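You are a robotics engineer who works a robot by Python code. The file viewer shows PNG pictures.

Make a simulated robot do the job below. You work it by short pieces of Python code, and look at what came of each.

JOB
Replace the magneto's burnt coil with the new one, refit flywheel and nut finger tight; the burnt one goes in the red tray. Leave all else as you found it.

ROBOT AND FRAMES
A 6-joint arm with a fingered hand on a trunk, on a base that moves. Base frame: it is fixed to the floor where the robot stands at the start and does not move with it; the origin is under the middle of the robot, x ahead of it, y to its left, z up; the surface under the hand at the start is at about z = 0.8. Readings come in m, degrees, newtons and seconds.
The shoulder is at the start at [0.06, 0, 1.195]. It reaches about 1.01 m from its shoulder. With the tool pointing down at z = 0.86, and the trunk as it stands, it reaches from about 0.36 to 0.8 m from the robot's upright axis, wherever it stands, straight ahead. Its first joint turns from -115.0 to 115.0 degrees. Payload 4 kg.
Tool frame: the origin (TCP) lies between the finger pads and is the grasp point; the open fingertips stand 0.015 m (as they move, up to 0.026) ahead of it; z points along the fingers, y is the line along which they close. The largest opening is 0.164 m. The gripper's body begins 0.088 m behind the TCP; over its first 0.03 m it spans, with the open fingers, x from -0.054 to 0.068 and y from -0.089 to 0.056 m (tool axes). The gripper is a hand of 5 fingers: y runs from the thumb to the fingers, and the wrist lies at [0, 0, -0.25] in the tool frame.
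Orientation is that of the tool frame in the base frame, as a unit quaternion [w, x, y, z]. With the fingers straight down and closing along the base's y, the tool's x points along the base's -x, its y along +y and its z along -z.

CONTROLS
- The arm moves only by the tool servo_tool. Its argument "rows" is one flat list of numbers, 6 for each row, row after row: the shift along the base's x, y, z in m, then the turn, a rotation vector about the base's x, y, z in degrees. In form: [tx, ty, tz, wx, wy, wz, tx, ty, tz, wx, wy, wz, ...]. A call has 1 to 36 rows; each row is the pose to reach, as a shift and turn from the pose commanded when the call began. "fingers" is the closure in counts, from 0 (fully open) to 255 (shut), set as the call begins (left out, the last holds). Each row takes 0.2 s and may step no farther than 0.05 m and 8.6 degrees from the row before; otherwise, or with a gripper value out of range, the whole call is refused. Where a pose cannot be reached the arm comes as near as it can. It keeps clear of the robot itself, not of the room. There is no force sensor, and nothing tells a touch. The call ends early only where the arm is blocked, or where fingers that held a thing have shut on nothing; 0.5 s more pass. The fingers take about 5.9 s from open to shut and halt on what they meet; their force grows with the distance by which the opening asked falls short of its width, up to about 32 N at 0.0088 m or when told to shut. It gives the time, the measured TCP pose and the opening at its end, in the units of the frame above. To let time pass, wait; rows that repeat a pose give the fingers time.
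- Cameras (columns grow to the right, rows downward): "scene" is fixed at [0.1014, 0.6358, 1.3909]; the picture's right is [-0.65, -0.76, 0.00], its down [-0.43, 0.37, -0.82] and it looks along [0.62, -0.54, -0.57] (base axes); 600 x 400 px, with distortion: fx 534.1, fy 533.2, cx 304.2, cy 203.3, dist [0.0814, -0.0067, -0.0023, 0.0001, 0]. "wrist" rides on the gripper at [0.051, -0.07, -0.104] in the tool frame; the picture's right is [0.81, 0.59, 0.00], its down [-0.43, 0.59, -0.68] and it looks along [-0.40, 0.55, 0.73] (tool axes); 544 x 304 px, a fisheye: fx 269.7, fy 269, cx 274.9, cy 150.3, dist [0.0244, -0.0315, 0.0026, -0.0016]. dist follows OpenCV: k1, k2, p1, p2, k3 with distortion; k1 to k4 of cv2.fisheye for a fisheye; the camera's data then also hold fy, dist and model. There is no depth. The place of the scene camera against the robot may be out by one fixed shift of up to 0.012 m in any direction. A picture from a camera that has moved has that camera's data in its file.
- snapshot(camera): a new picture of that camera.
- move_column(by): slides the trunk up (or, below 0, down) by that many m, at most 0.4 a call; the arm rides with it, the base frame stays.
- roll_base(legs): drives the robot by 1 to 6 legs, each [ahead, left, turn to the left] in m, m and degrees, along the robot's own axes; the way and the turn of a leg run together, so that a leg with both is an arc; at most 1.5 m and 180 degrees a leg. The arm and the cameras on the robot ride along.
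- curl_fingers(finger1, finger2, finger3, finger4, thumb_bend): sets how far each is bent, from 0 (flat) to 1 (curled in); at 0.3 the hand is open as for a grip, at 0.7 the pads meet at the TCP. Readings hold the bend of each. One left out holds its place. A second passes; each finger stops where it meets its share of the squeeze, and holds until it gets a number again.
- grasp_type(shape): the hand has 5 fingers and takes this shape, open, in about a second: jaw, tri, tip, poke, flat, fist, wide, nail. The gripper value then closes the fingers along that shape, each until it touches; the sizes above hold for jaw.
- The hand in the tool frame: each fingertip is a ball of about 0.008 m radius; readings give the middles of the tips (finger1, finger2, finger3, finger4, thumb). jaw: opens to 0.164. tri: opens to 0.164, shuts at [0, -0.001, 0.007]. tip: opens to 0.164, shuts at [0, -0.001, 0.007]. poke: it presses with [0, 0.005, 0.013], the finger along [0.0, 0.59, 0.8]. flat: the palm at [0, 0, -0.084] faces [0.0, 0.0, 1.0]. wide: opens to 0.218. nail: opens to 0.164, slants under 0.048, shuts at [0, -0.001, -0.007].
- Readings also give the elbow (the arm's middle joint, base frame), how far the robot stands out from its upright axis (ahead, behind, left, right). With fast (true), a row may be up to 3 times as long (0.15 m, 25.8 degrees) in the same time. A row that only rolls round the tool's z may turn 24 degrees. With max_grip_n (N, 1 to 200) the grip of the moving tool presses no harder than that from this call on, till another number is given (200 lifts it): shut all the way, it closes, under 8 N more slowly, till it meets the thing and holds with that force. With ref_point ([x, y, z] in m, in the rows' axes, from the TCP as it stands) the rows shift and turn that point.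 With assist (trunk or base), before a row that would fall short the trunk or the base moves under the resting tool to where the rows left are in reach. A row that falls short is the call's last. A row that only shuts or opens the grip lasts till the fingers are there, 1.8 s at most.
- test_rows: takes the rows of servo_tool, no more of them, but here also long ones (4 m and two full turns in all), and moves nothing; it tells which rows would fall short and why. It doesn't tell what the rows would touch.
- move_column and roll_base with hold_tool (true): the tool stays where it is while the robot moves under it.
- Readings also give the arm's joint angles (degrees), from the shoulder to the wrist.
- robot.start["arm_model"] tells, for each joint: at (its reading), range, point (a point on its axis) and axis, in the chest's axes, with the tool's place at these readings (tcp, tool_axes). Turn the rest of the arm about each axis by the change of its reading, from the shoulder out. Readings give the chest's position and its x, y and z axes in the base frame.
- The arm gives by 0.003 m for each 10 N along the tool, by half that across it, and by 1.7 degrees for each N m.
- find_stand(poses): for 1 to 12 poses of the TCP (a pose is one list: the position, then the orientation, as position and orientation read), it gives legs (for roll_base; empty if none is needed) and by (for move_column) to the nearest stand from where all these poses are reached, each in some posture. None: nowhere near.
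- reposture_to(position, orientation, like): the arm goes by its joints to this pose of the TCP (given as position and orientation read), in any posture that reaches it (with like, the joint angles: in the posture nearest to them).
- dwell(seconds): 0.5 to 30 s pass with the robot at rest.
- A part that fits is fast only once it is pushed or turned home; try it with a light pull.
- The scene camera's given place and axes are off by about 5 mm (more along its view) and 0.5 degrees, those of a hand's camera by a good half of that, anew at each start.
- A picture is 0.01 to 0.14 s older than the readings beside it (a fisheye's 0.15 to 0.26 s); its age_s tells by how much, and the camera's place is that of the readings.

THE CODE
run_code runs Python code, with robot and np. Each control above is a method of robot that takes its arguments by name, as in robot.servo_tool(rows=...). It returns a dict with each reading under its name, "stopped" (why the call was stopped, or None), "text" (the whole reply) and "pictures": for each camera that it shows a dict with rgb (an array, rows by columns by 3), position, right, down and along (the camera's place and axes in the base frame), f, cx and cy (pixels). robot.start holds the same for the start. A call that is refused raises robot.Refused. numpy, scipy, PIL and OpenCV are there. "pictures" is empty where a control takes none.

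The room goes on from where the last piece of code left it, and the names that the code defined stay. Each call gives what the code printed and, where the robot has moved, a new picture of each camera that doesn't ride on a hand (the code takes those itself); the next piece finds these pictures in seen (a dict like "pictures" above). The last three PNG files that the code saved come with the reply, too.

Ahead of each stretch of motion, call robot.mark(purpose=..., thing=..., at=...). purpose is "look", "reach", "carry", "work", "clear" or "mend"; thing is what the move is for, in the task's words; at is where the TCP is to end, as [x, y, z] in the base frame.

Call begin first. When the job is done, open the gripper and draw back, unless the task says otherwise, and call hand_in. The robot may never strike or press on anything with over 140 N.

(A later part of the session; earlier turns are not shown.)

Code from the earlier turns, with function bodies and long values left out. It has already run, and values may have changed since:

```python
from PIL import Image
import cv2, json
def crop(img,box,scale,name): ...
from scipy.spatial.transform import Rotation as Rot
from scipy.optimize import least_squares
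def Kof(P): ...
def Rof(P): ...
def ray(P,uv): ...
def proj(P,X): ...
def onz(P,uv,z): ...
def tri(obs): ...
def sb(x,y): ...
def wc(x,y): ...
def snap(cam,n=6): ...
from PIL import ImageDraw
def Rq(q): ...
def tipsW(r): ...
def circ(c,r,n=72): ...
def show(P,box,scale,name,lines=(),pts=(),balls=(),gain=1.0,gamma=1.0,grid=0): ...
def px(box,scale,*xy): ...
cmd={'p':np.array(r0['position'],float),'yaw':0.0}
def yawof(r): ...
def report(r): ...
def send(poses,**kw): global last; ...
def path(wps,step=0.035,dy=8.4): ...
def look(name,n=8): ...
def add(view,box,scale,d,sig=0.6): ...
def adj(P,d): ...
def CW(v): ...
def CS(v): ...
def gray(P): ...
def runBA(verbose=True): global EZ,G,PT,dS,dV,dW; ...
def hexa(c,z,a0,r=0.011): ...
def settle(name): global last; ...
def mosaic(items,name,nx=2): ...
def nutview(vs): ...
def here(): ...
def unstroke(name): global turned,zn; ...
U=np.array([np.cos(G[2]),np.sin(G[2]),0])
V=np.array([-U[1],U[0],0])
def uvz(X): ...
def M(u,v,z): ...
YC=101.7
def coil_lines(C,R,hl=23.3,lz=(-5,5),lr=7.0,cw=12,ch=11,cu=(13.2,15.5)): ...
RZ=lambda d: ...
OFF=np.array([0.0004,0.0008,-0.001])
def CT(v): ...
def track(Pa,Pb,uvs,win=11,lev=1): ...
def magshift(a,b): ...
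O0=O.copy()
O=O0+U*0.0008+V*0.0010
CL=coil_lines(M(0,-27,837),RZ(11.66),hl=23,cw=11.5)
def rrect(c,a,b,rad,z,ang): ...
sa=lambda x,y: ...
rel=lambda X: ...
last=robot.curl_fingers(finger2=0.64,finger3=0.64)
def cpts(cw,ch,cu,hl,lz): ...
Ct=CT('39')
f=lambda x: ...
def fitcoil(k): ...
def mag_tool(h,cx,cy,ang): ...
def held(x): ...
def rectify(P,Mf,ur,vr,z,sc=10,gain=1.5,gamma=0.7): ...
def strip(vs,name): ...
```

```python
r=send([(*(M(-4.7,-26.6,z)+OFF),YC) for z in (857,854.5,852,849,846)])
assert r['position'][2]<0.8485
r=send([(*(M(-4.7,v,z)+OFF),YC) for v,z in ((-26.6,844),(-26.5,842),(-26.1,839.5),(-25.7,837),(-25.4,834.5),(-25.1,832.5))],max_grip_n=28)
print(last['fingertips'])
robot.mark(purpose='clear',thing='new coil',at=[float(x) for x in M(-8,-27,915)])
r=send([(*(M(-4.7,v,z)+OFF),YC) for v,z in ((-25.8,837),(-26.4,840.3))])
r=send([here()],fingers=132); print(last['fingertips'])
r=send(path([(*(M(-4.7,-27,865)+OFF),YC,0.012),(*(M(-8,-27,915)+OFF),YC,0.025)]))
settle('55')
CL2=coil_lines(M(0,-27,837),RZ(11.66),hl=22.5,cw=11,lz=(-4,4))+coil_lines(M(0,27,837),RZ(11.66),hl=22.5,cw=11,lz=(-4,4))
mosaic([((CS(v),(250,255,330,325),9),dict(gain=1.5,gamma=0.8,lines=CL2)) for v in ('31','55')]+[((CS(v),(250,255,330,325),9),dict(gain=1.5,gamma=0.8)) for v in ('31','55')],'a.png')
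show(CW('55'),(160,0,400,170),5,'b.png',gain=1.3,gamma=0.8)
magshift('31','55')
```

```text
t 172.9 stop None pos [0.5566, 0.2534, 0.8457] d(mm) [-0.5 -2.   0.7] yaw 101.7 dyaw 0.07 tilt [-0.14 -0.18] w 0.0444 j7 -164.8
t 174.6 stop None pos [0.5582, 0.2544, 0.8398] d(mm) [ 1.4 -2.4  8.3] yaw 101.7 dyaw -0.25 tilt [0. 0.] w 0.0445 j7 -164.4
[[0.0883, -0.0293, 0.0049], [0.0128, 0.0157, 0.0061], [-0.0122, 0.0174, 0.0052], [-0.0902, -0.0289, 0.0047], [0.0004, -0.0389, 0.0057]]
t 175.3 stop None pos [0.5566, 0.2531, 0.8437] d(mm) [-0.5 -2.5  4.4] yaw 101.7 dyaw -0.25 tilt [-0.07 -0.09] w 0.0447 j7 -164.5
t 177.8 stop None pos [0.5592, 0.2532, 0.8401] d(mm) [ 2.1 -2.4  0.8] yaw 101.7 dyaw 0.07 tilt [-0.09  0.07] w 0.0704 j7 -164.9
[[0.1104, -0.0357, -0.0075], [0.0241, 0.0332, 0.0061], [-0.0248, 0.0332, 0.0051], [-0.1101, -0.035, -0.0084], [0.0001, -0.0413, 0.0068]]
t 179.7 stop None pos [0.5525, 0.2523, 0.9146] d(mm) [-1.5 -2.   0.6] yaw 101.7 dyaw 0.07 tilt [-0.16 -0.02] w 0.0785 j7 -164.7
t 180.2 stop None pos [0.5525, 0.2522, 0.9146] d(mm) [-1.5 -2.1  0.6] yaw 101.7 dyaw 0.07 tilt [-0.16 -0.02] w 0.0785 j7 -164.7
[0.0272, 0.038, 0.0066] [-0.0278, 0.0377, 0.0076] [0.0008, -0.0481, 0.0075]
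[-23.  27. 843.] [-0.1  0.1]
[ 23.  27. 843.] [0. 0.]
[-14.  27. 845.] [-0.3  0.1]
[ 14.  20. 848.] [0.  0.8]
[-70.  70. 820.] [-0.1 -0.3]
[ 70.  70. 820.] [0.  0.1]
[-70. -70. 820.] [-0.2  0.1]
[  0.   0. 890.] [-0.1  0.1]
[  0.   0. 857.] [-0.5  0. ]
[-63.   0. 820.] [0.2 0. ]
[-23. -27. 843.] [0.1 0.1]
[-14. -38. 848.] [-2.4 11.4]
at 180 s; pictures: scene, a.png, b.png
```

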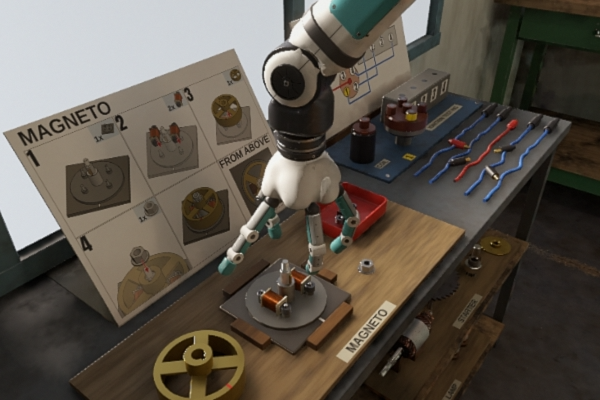

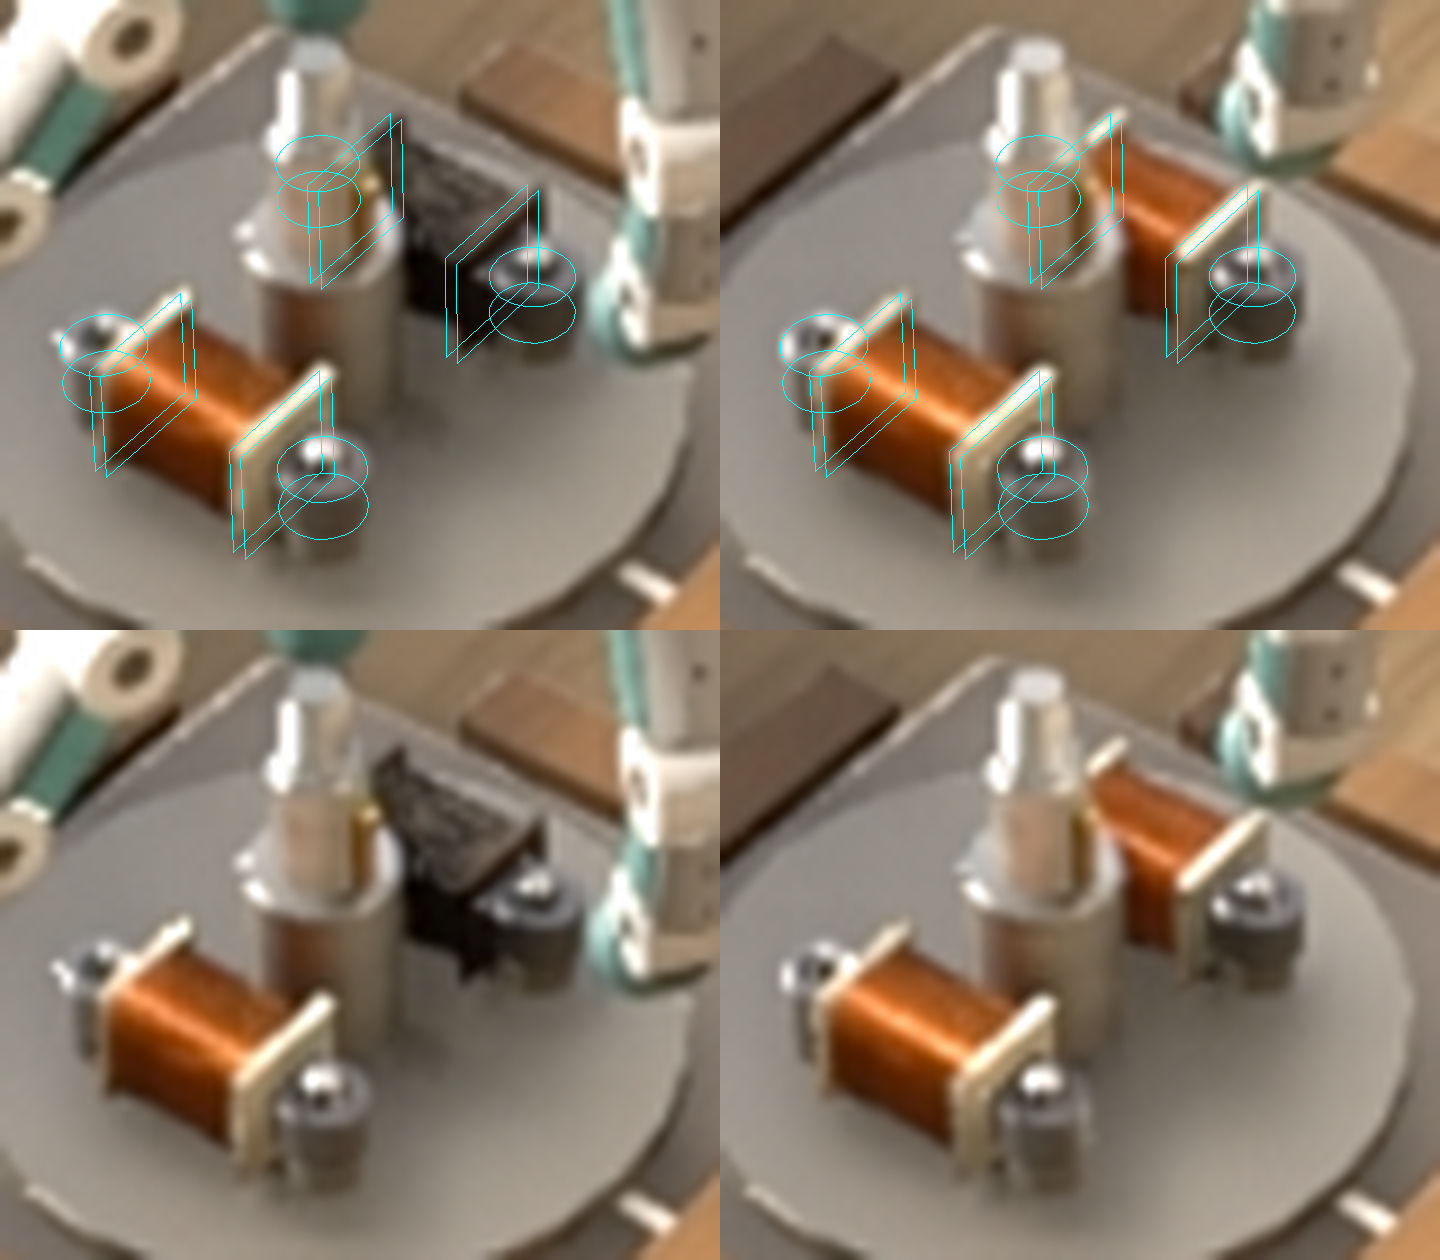

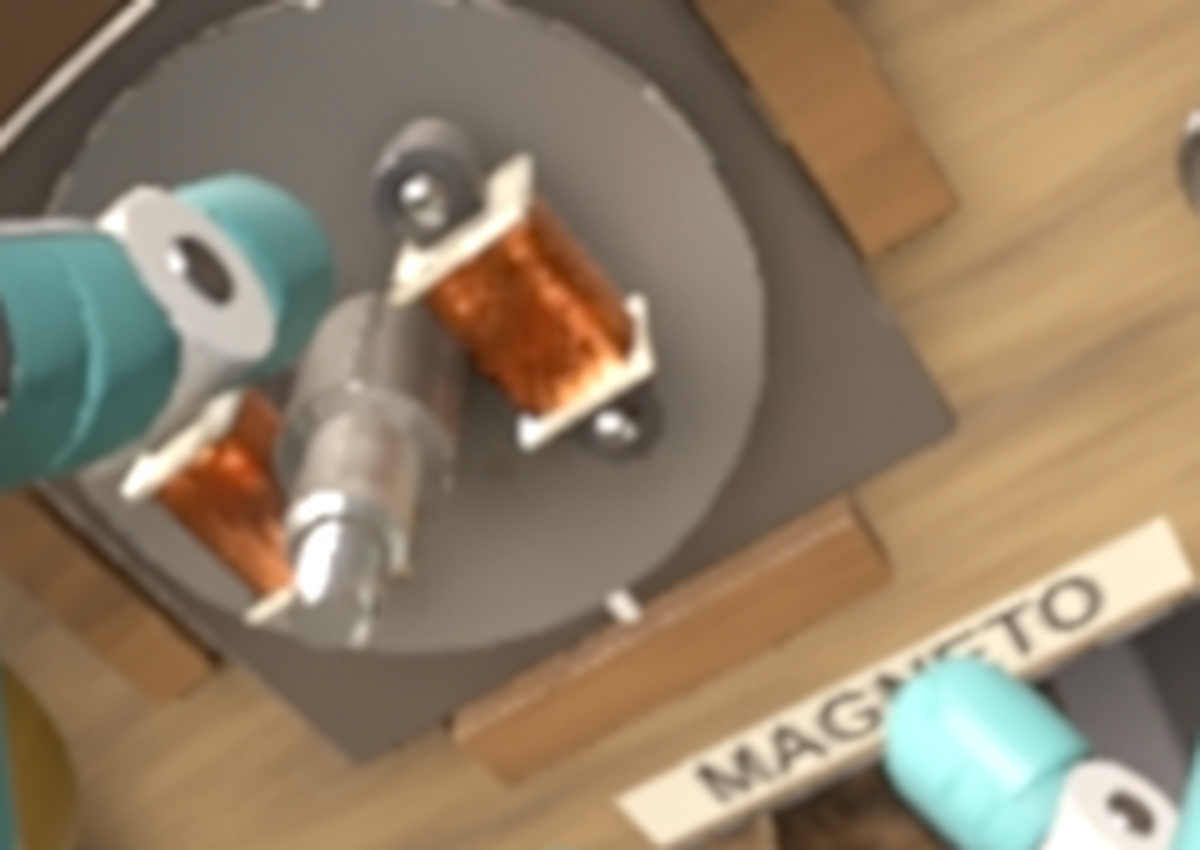

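```python
print(tri([(CW('22'),wc(738,197)),(CS('22'),(198.6,352.6))]),onz(CW('22'),wc(738,197),0.863))
robot.mark(purpose='reach',thing='flywheel',at=[0.520,0.448,0.8615])
r=send(path([(0.545,0.300,0.928,70),(0.524,0.432,0.920,-5),(0.521,0.4493,0.895,-18)]),fingers=168)
settle('56')
def fw_tool(x,ang):
    # flywheel in the tool frame: x = centre of rim top
    R=Rot.from_rotvec(np.radians(ang)); C=np.array(x)/1000
    Ls=[circ([0,0,0],0.055),circ([0,0,-0.018],0.0165),circ([0,0,-0.018],0.008)]
    return [R.apply(l)+C for l in Ls]
show(CT('56'),(160,0,390,190),5.5,'b.png',gain=1.3,lines=fw_tool([0,0,(last['position'][2]-0.845)*1000],[0,0,0]))
```

```text
(array([0.5195, 0.4455, 0.8661]), [array([ 0. , -0.4]), array([-0.2, -0.1])]) [0.5208 0.4468 0.863 ]
t 183.6 stop None pos [0.5211, 0.4482, 0.8968] d(mm) [ 0.1 -1.1  1.8] yaw -18.0 dyaw -0.19 tilt [0. 0.] w 0.0556 j7 -27.6
t 184.1 stop None pos [0.5213, 0.4477, 0.8967] d(mm) [ 0.3 -1.6  1.7] yaw -18.0 dyaw 0.05 tilt [ 0.11 -0.02] w 0.0556 j7 -27.8
[0.0208, 0.0292, 0.0069] [-0.0207, 0.0294, 0.0071] [0.0001, -0.0356, 0.0063]
at 184 s; pictures: scene, b.png
```

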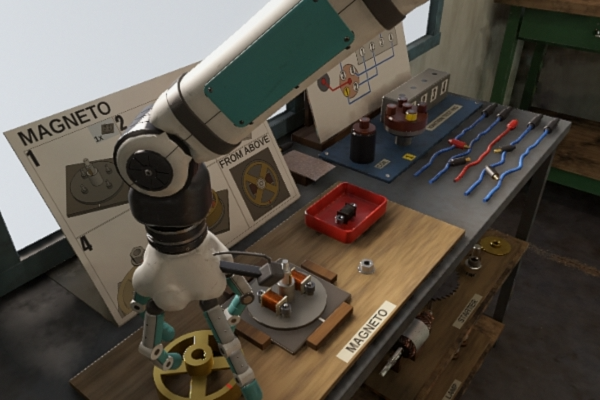

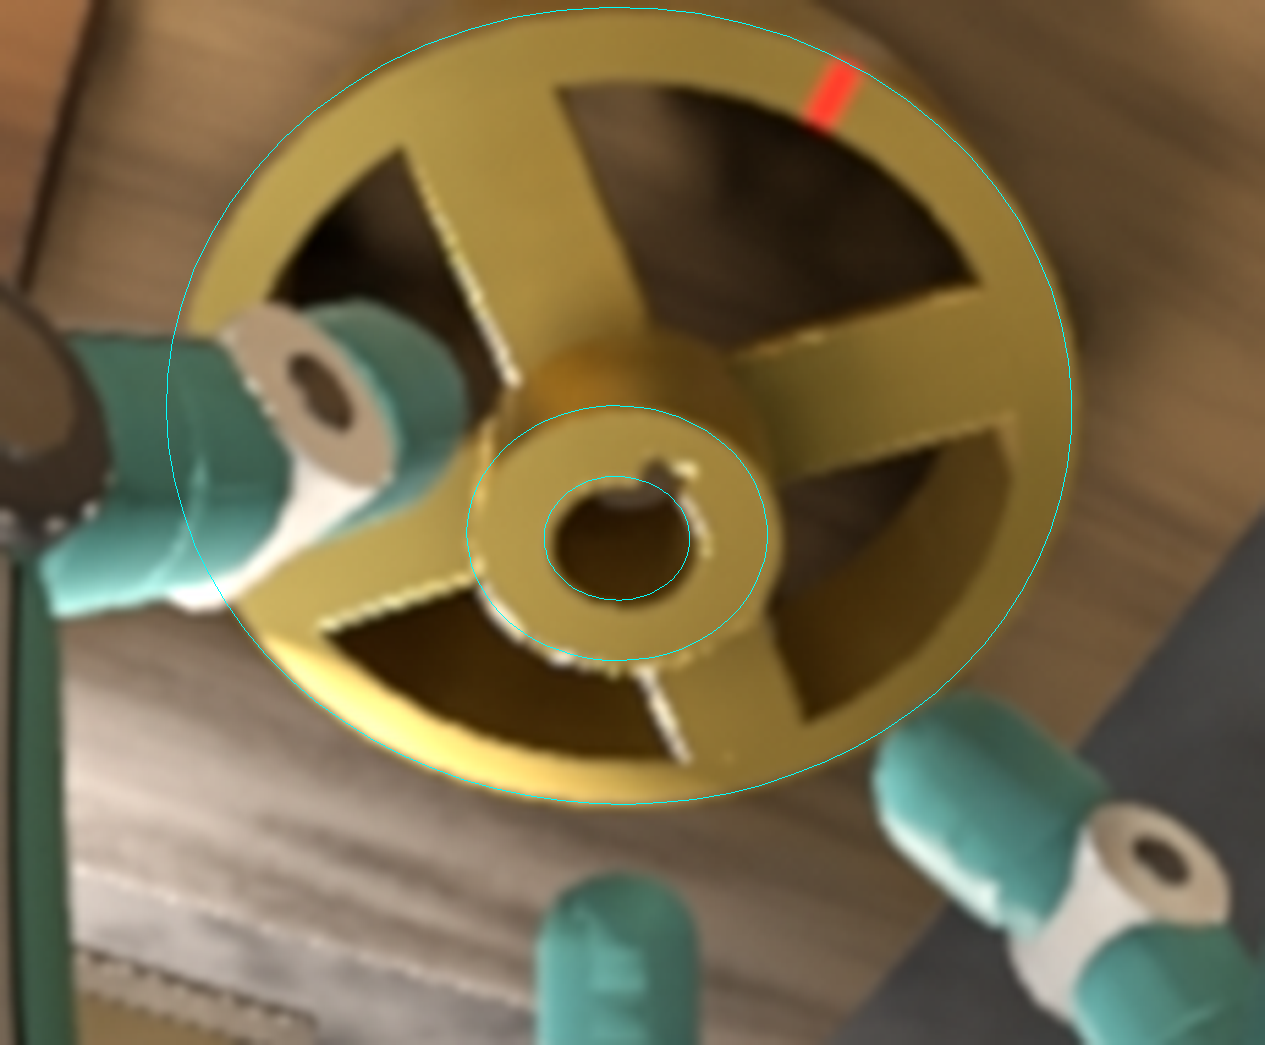

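```python
r=send(path([(0.5207,0.4502,0.8606,-18,0.012)]))
r=send([here()],fingers=255,max_grip_n=26); print(last['fingertips'])
assert 0.027<r['width']<0.033
SC=np.array([0.5552,0.2824,0])+(O-O0)
robot.mark(purpose='carry',thing='flywheel',at=[float(O[0]),float(O[1]),0.879])
r=send(path([(0.5207,0.4502,0.872,-18,0.006),(0.521,0.449,0.915,-18,0.022),(0.528,0.415,0.957,-18,0.028),(0.551,0.305,0.967,-18,0.03),(SC[0],SC[1],0.961,-18,0.014),(SC[0],SC[1],0.945,-18,0.016),(SC[0],SC[1],0.923,-18,0.011)]))
settle('57')
FL=fw_tool([0,0,17.5],[0,0,0])
mosaic([((CT(v),(170,10,380,190),3.4),dict(gain=1.3,lines=FL)) for v in ('20','57')],'b.png')
show(CS('57'),(215,200,360,360),7,'a.png',gain=1.4,lines=[circ(M(0,0,880+43.5),0.0165),circ(M(0,0,861.8+43.5),0.055)])
uv=px((150,20),5,531,66,357,129,996,273,303,634,838,68,612,572)
print(np.round(track(CT('20'),CT('57'),uv,13)-uv,2).tolist())
print(np.round(track(CT('19'),CT('57'),uv,13)-uv,2).tolist())
```

```text
t 185.0 stop None pos [0.5189, 0.4486, 0.8612] d(mm) [-1.8 -1.6  0.6] yaw -18.0 dyaw 0.05 tilt [ 0.11 -0.02] w 0.0556 j7 -27.7
t 187.1 stop None pos [0.5198, 0.4493, 0.861] d(mm) [-0.9 -0.9  0.4] yaw -18.0 dyaw 0.05 tilt [ 0.11 -0.02] w 0.0276 j7 -27.6
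[[0.1012, -0.0323, -0.001], [0.0137, 0.017, 0.0065], [-0.0129, 0.0185, 0.0076], [-0.1002, -0.0331, 0.0004], [0.0005, -0.0218, 0.006]]
t 190.6 stop None pos [0.5555, 0.282, 0.9237] d(mm) [-0.3 -1.5  0.7] yaw -18.0 dyaw 0.05 tilt [ 0.11 -0.02] w 0.0276 j7 -42.3
t 191.1 stop None pos [0.5554, 0.2816, 0.9238] d(mm) [-0.4 -1.9  0.8] yaw -18.0 dyaw 0.05 tilt [ 0.11 -0.02] w 0.0276 j7 -42.4
[0.0126, 0.017, 0.0057] [-0.0132, 0.0173, 0.0063] [0.0005, -0.0218, 0.006]
[[4.83, 0.68], [2.78, 8.07], [0.28, 3.18], [-0.75, -0.84], [0.21, 2.12], [-3.46, 33.78]]
[[6.77, 1.06], [3.9, 8.52], [-1.3, 3.65], [-0.7, -1.17], [-12.44, -3.41], [-19.37, -26.26]]
at 191 s; pictures: scene, b.png, a.png
```

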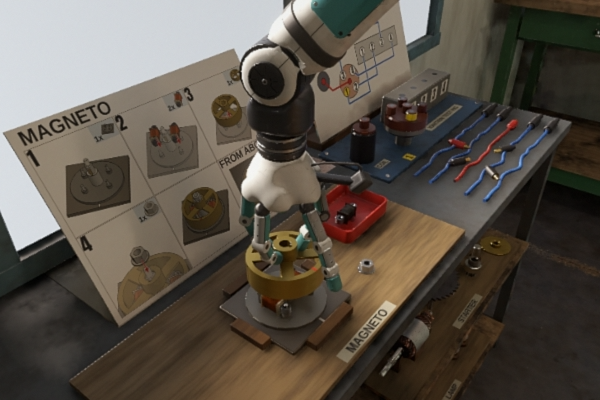

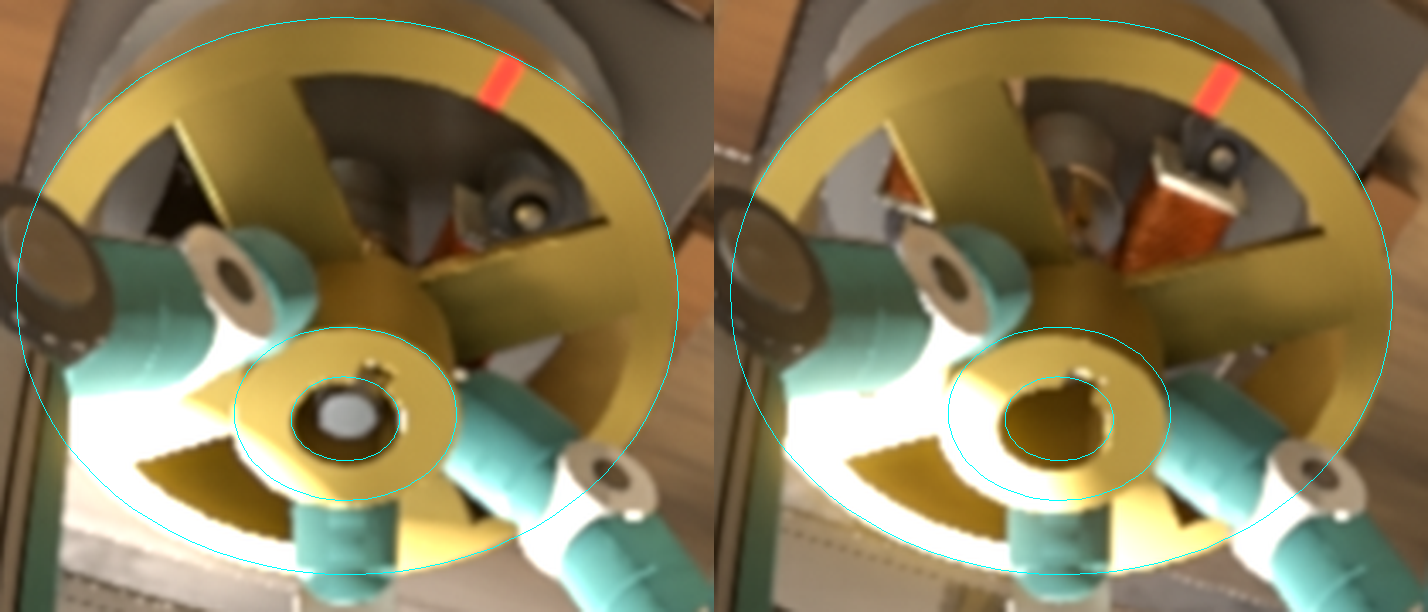

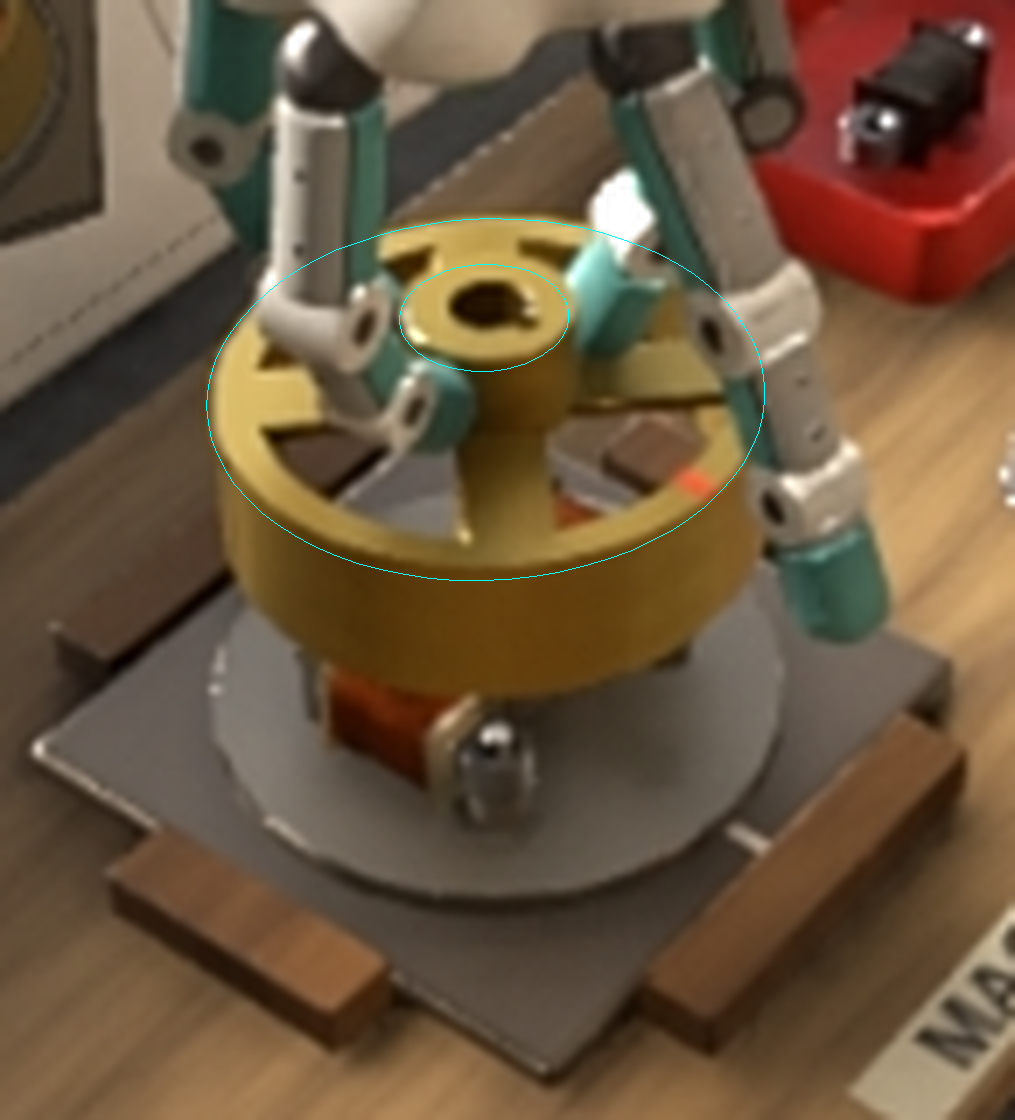

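```python
BF=(190,15,380,185)
show(CT('20'),BF,6.5,'a.png',gain=0.95)
show(CT('57'),BF,6.5,'b.png',gain=0.95)
```

```text
at 191 s; pictures: a.png, b.png
```

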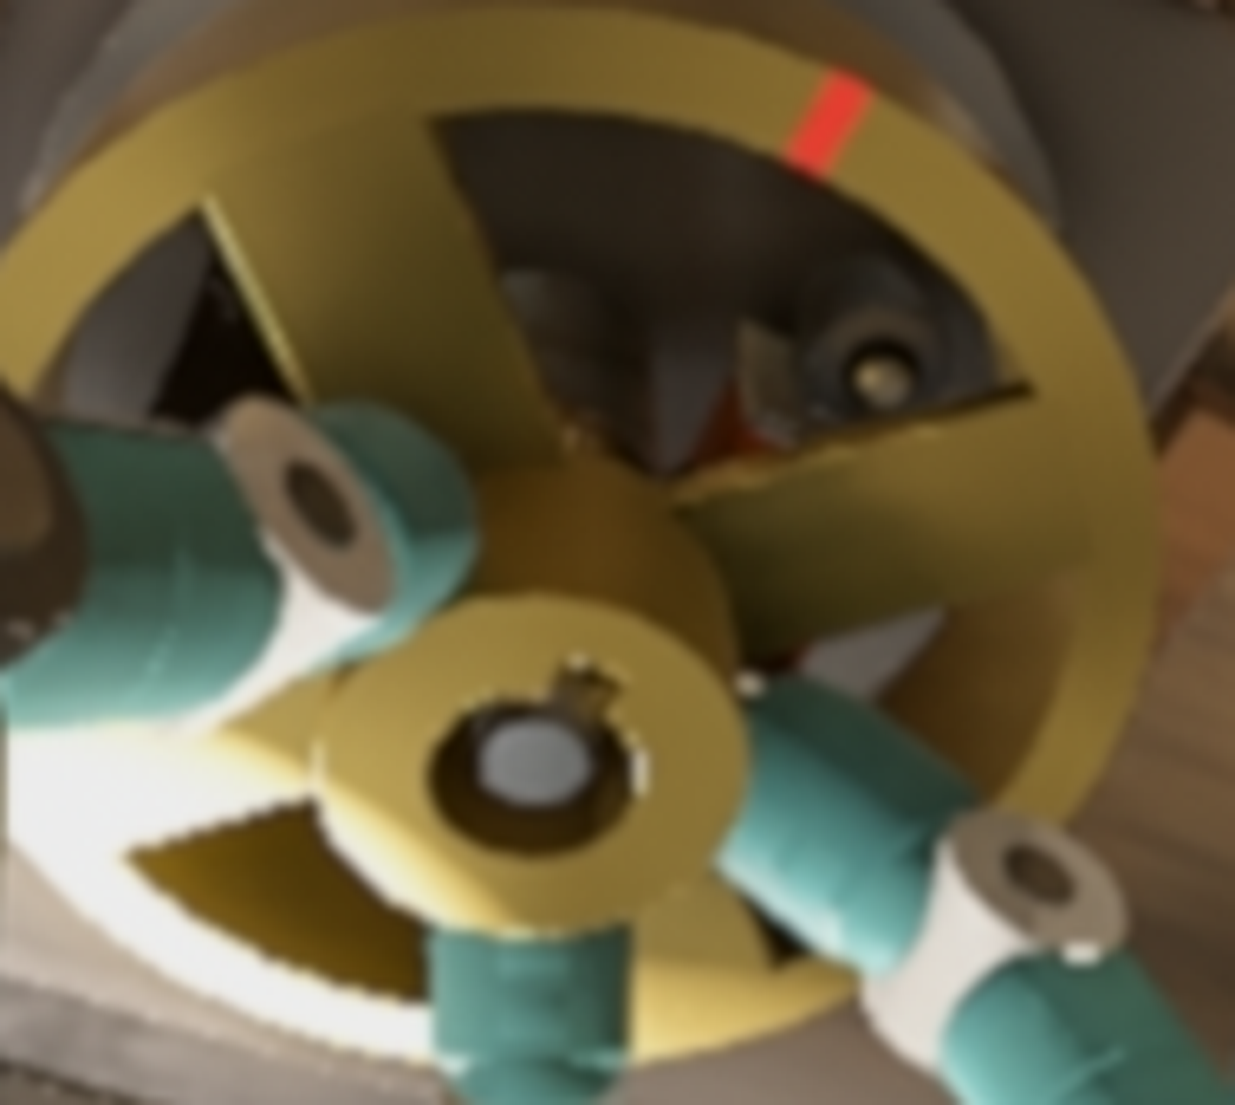

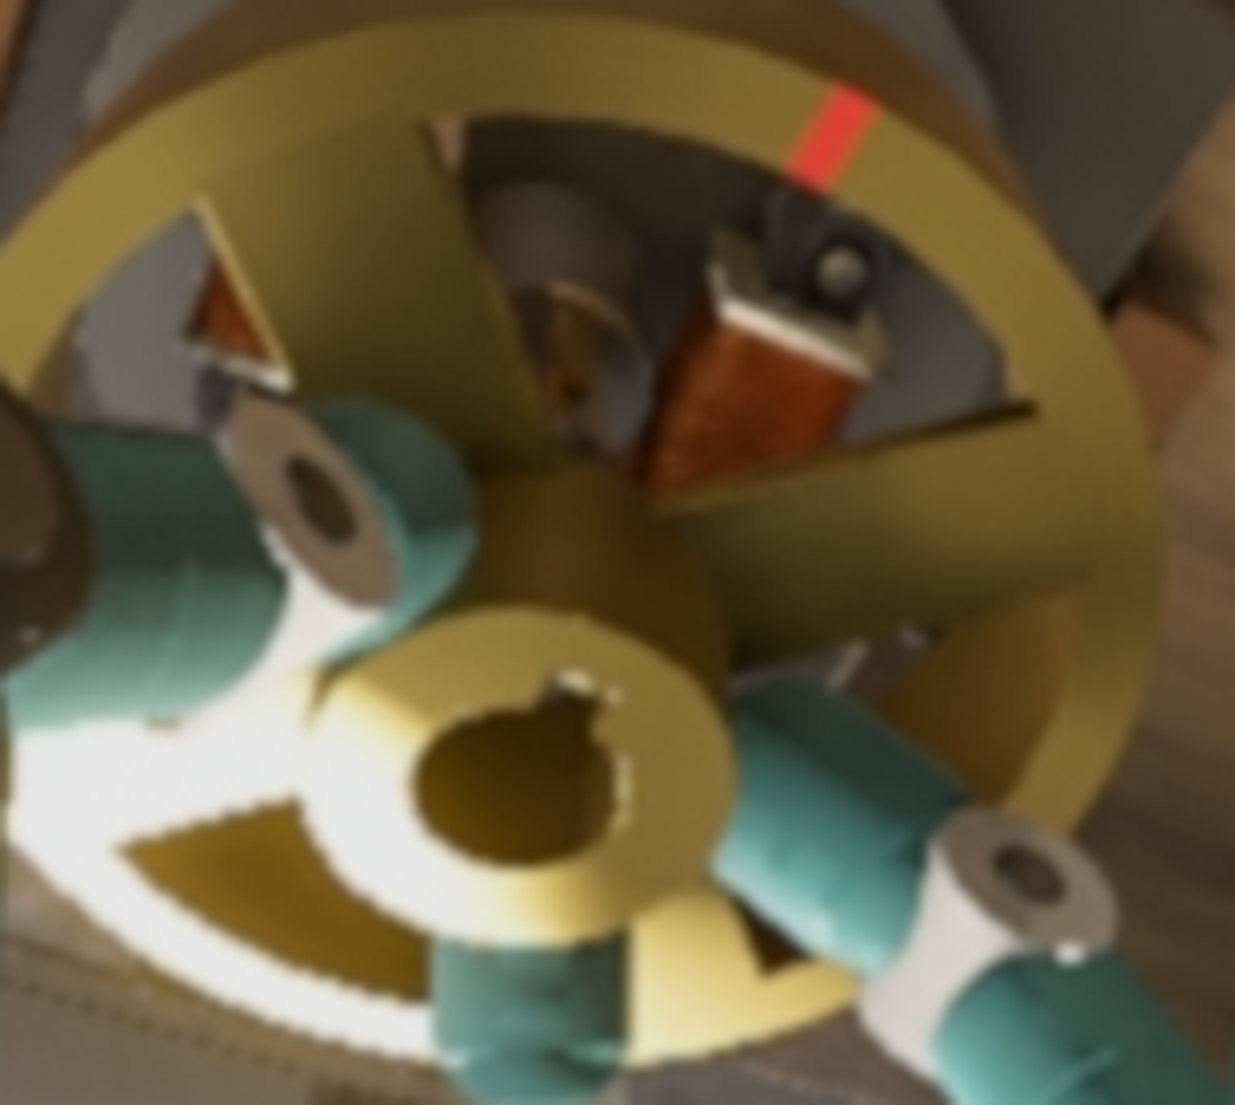

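```python
def w2t(X):  # flywheel points in tool axes at yaw -18, about the rim-top centre
    d=RZ(18).apply(np.array(X)-[G[0],G[1],G[3]]); return d*[-1,1,-1]
FP=np.array([w2t(PT[k]) for k in ('w225-','w225+','w135+','w315+','w45+','red')]+[[0,0,-0.018]])
f20=px(BF,6.5,430,121,203,203,1033,391,124,855,775,970,829,124,533,776)
f57=px(BF,6.5,422,120,198,201,1038,411,114,848,763,977,833,139,518,788)
def fitfw(k):
    f=lambda x:(proj(Ct,Rot.from_rotvec(np.radians(x[3:])).apply(FP)+x[:3]/1000)-k).ravel()
    s=least_squares(f,[0,0,17,0,0,0]); print(s.x,np.round(s.fun,1),0.3*np.sqrt(np.diag(np.linalg.inv(s.jac.T@s.jac)))); return s
s20=fitfw(f20); s57=fitfw(f57+s20.fun.reshape(-1,2)); print(s57.x-s20.x)
```

```text
[-0.0847  0.4241 17.8794  0.0596 -0.5763  0.5861] [-0.1 -0.4  0.   0.4  0.4  0.6 -0.6  0.1  0.5 -0.2 -0.4  0.2  0.2 -0.7] [0.0988 0.1241 0.2274 0.2618 0.2437 0.1059]
[-0.4016 -0.3381 16.3874  0.1264  1.5358  1.3214] [ 0.6  0.6 -0.4  0.1 -0.1 -0.1 -0.2 -0.3  0.2  0.2  0.1 -0.5 -0.2 -0. ] [0.0989 0.1226 0.223  0.2525 0.2364 0.1041]
[-0.3169 -0.7623 -1.492   0.0669  2.1121  0.7353]
at 191 s; pictures: none, as the robot has not moved
```

```python
def send_tilt(poses,tilt,**kw):
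    global last
    rows=[]; n=len(poses)
    for i,p in enumerate(poses):
        Rr=RZ(p[3]-cmd['yaw'])*Rot.from_rotvec(np.radians(np.array(tilt)*min(1,(i+1)/min(n,2))))
        rows+=list(np.array(p[:3])-cmd['p'])+list(np.degrees(Rr.as_rotvec()))
    r=robot.servo_tool(rows=[float(v) for v in rows],**kw)
    cmd['p']=np.array(poses[-1][:3],float); cmd['yaw']=float(poses[-1][3]); last=r; report(r)
    if r['stopped']: print(r['text'])
    return r
TILT=np.array([-0.525,-1.617,0])
SF=SC+[-0.0005,0.0009,0]
r=send_tilt([(SF[0],SF[1],z,-17.3) for z in (0.921,0.917,0.912,0.907,0.903,0.900,0.897,0.8945,0.892,0.8895)],TILT)
settle('58')
mosaic([((CT(v),(170,10,380,190),3.4),dict(gain=1.1,lines=FL)) for v in ('57','58')],'b.png')
show(CS('58'),(215,200,360,360),7,'a.png',gain=1.4,lines=[circ(M(0,0,880+12),0.0165),circ(M(0,0,861.8+12),0.055)])
```

```text
t 193.5 stop None pos [0.5542, 0.2821, 0.8893] d(mm) [-1.1 -2.3 -0.2] yaw -17.3 dyaw 0.16 tilt [ 1.55 -0.47] w 0.0277 j7 -41.1
t 194.0 stop None pos [0.5543, 0.2822, 0.8893] d(mm) [-1.  -2.2 -0.2] yaw -17.3 dyaw 0.16 tilt [ 1.55 -0.47] w 0.0281 j7 -41.0
[0.0126, 0.017, 0.0057] [-0.0129, 0.0167, 0.0068] [0.0005, -0.0218, 0.006]
at 194 s; pictures: scene, b.png, a.png
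```

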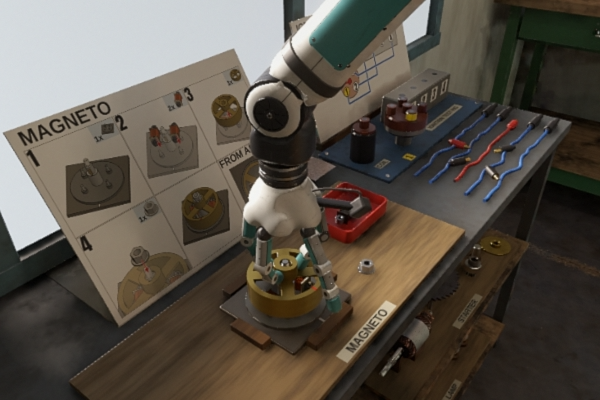

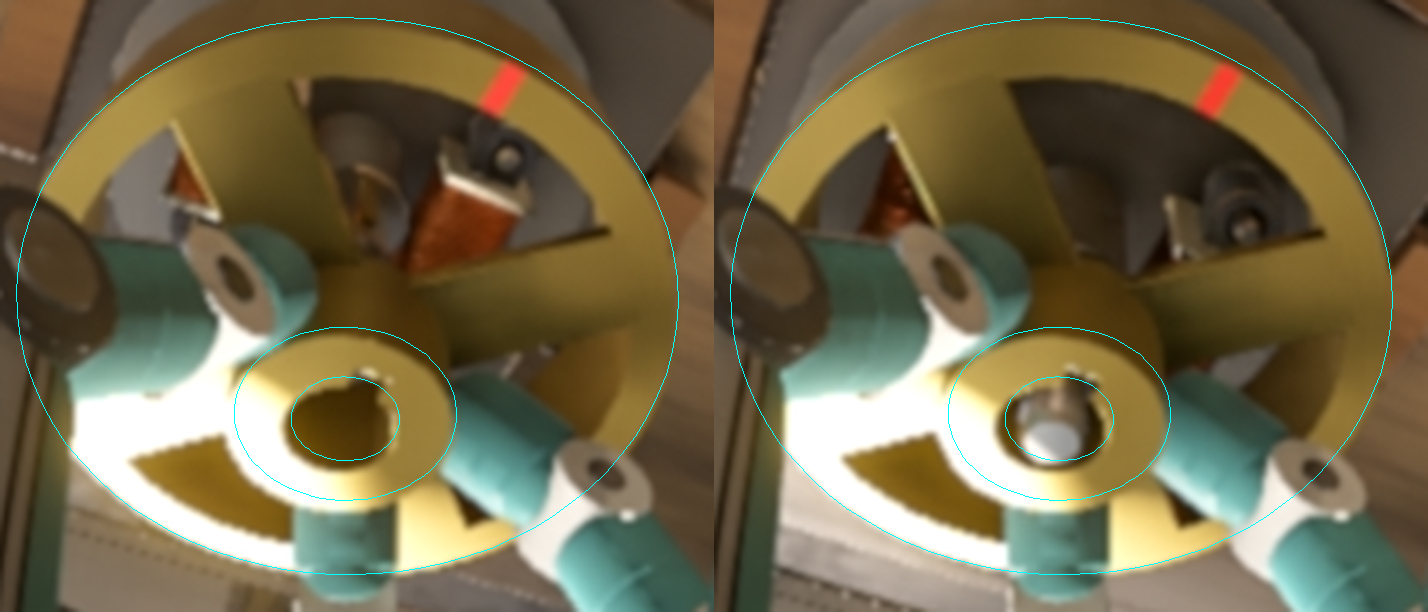

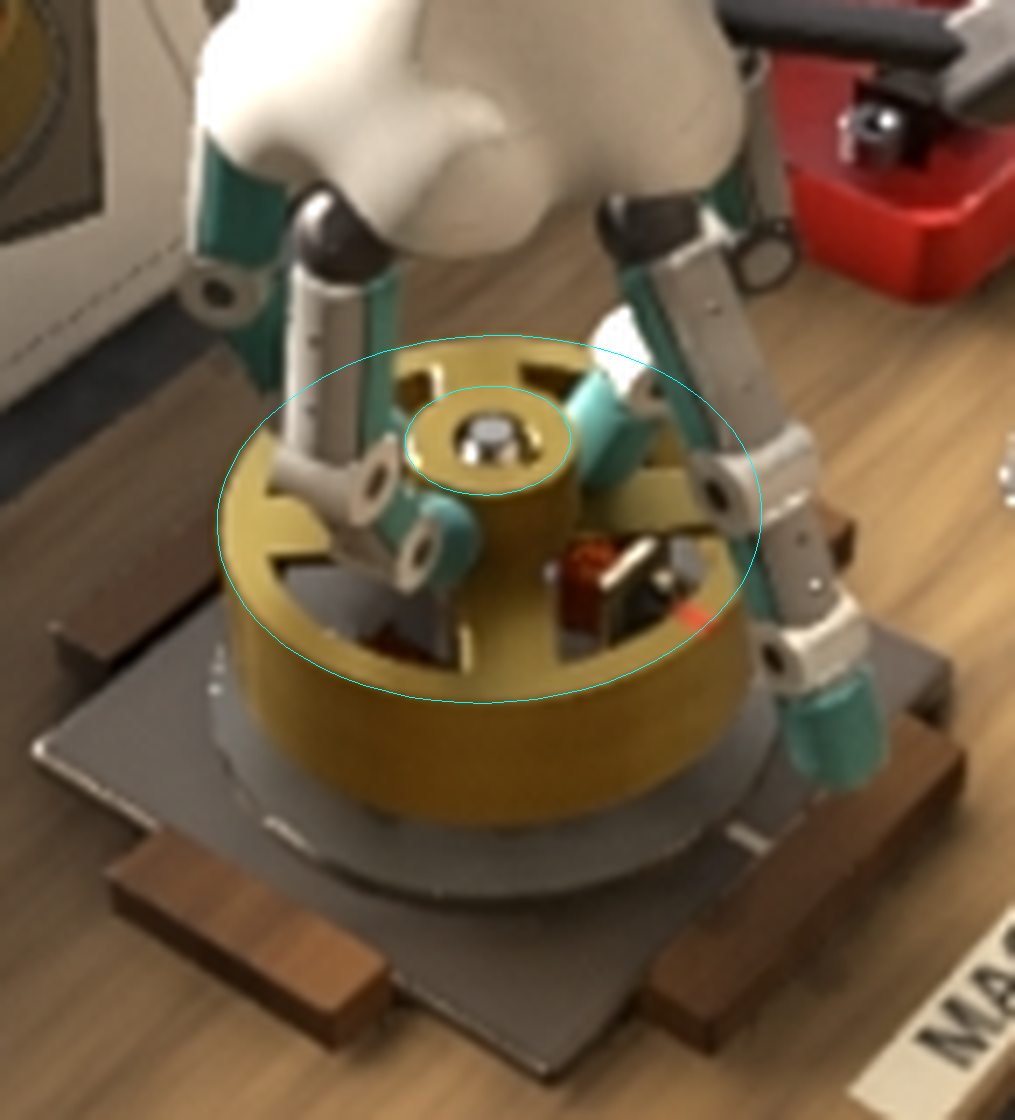

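```python
robot.mark(purpose='work',thing='flywheel',at=[float(O[0]),float(O[1]),0.878])
r=send([(SF[0],SF[1]+dy,z,-17.3) for dy,z in ((0,0.887),(0,0.8845),(0,0.882),(0,0.8795),(0,0.8775),(0.0003,0.8755),(0.0006,0.8735))])
settle('59')
mosaic([((CT(v),(170,10,380,190),3.4),dict(gain=1.1)) for v in ('19','59')]+[((CS(v),(235,235,337,337),7),dict(gain=1.4,lines=[circ(o+[0,0,0.880],0.0165),circ(o+[0,0,0.8618],0.055)])) for v,o in (('19',O0),('59',O))],'b.png')
```

```text
t 195.5 stop None pos [0.5556, 0.2832, 0.878] d(mm) [ 0.3 -1.8  4.5] yaw -17.3 dyaw 0.05 tilt [ 1.66 -0.48] w 0.0279 j7 -40.9
t 196.0 stop None pos [0.5556, 0.2833, 0.8779] d(mm) [ 0.3 -1.7  4.4] yaw -17.3 dyaw 0.16 tilt [ 1.66 -0.48] w 0.0279 j7 -40.8
[0.0126, 0.017, 0.0057] [-0.0129, 0.0167, 0.0068] [0.0005, -0.0218, 0.006]
at 196 s; pictures: scene, b.png
```

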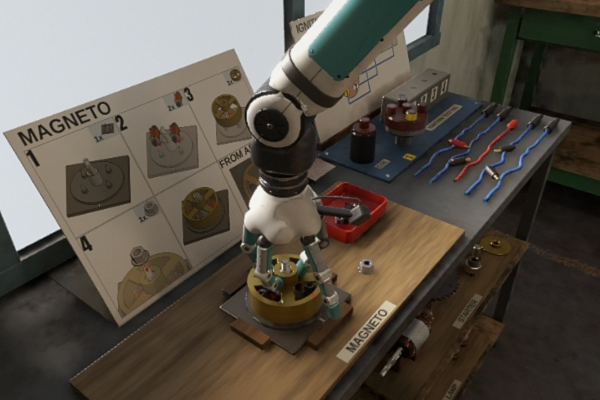

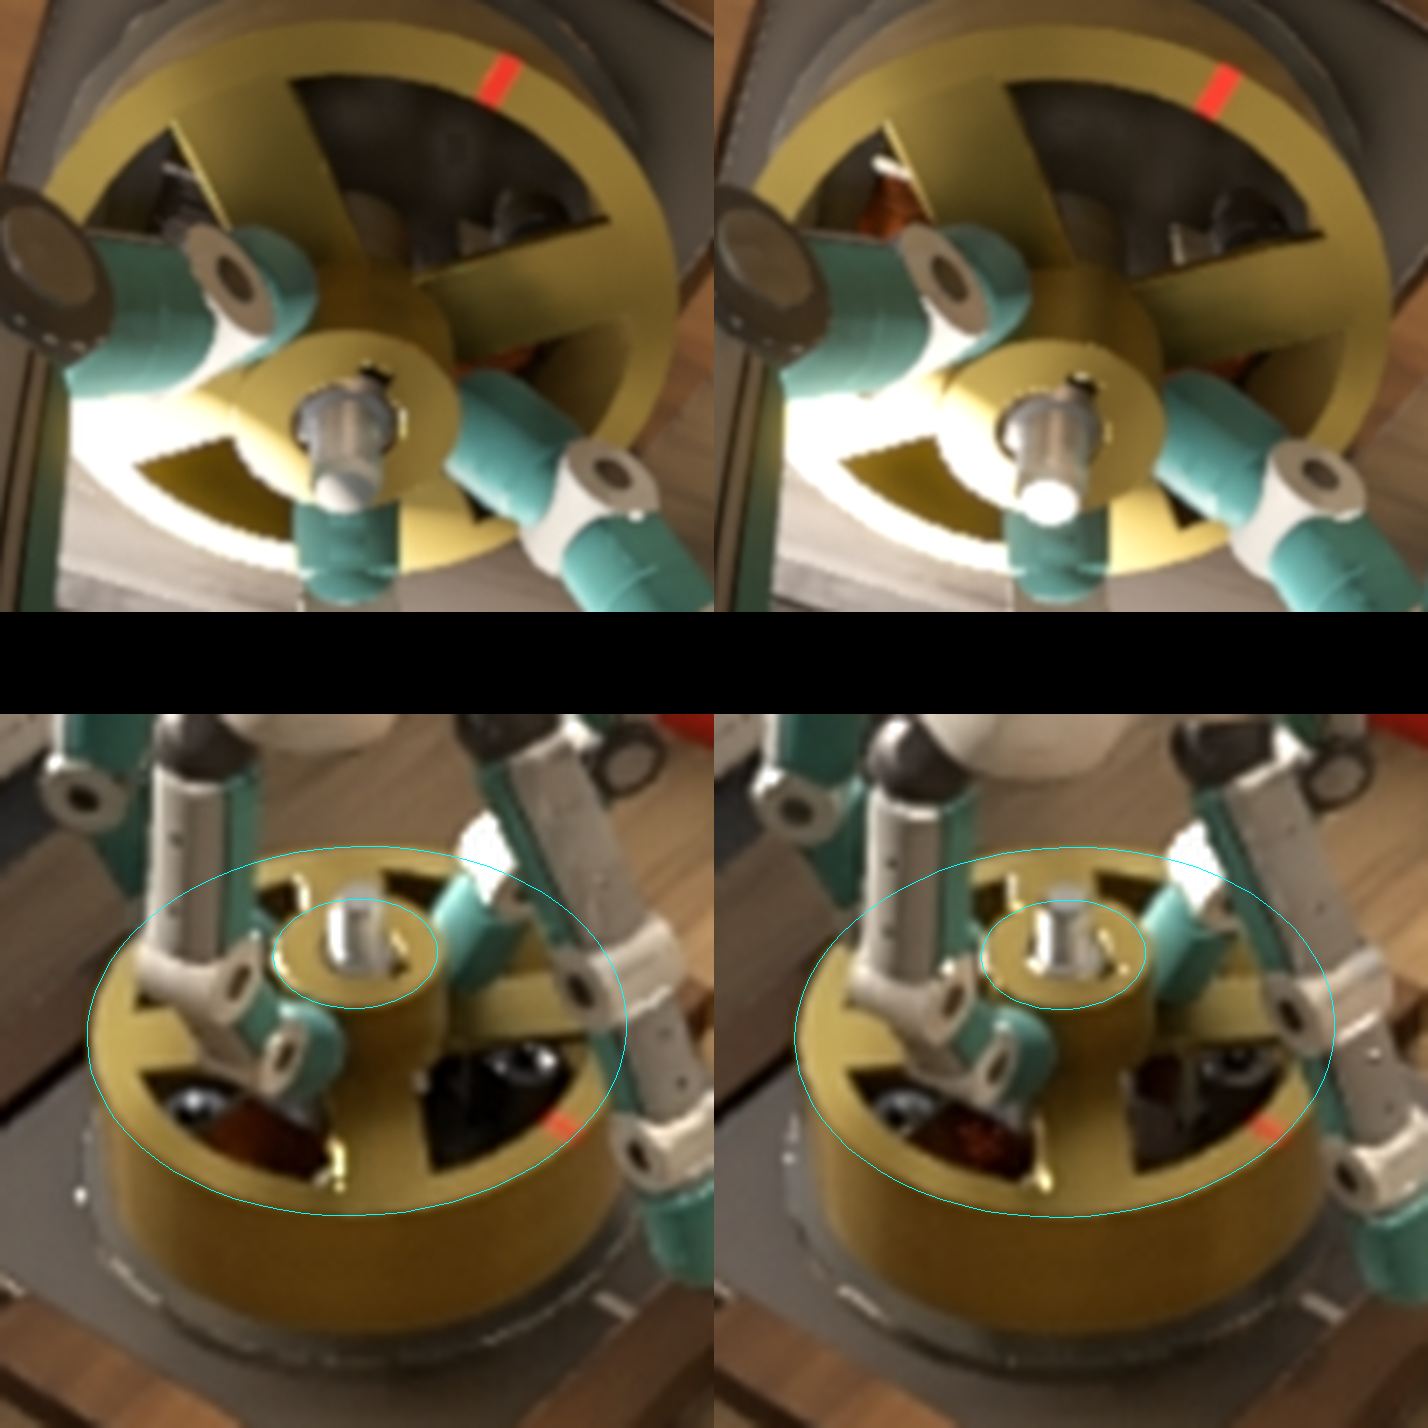

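```python
NP=onz(CW('17'),px((170,0),6,640,527),0.8262); print(NP,onz(CS('59'),px((290,150),8,612,903),0.8262))
an=[]
for q in [(645,437),(735,490),(728,570),(637,612),(548,565),(553,480)]:
    d=onz(CW('17'),px((170,0),6,*q),0.8262)-NP; an.append(np.degrees(np.arctan2(d[1],d[0]))%60)
print(an); YN=float(np.mean(an)); assert 28<YN<46
robot.mark(purpose='clear',thing='flywheel',at=[float(O[0]),float(O[1]),0.92])
r=send([(SF[0],SF[1],0.877,-17.3)])
r=send([here()],fingers=178)
r=send_tilt([(SF[0],SF[1],z,-17.3) for z in (0.887,0.903,0.921)],-RZ(0.7).apply(TILT))
robot.mark(purpose='reach',thing='nut',at=[float(NP[0]),float(NP[1]),0.8295])
nx,ny=NP[0]+0.0004,NP[1]+0.0015
r=send(path([(0.552,0.255,0.926,-9),(0.537,0.170,0.908,YN-8),(nx,ny,0.880,YN),(nx,ny,0.852,YN,0.015)]),fingers=190)
settle('60')
def nut_tool(x,ang=(0,0,0)):
    R=Rot.from_rotvec(np.radians(ang)); C=np.array(x)/1000
    return [R.apply(l)+C for l in (hexa([0,0],0,0),hexa([0,0],0.0115,0),circ([0,0,0],0.0055),circ([0,0,0.0125],0.0138))]
show(CT('60'),(220,50,330,160),9,'b.png',gain=1.2,lines=nut_tool([0,0,(last['position'][2]-0.8262)*1000]))
show(CS('60'),(235,235,337,337),9,'a.png',gain=1.4,lines=[circ(O+[0,0,0.880],0.0165),circ(O+[0,0,0.8618],0.055)])
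```

```text
[0.5299 0.1367 0.8262] [0.5309 0.1373 0.8262]
[np.float64(31.657270828891683), np.float64(28.721290862085652), np.float64(35.13837401367206), np.float64(32.652565469652885), np.float64(29.480038289777966), np.float64(32.13403525013236)]
t 196.7 stop None pos [0.5556, 0.2834, 0.8784] d(mm) [ 0.3 -1.   1.4] yaw -17.3 dyaw 0.16 tilt [ 1.55 -0.47] w 0.0279 j7 -40.9
t 198.4 stop None pos [0.556, 0.2835, 0.8782] d(mm) [ 0.7 -0.9  1.2] yaw -17.3 dyaw 0.16 tilt [ 1.66 -0.48] w 0.0511 j7 -41.0
t 199.6 stop None pos [0.5549, 0.2846, 0.9222] d(mm) [-0.4  0.2  1.2] yaw -17.3 dyaw 0.05 tilt [ 0.23 -0.03] w 0.0511 j7 -42.7
t 201.8 stop None pos [0.5296, 0.1365, 0.8529] d(mm) [-0.7 -1.7  0.9] yaw 31.6 dyaw 0.06 tilt [ 0.06 -0.22] w 0.0424 j7 -105.2
t 202.3 stop None pos [0.5295, 0.1367, 0.8531] d(mm) [-0.8 -1.5  1.1] yaw 31.6 dyaw 0.06 tilt [ 0.06 -0.22] w 0.0424 j7 -105.1
[0.017, 0.0235, 0.0066] [-0.0174, 0.0234, 0.0059] [0.0007, -0.0293, 0.0069]
at 202 s; pictures: scene, b.png, a.png
```

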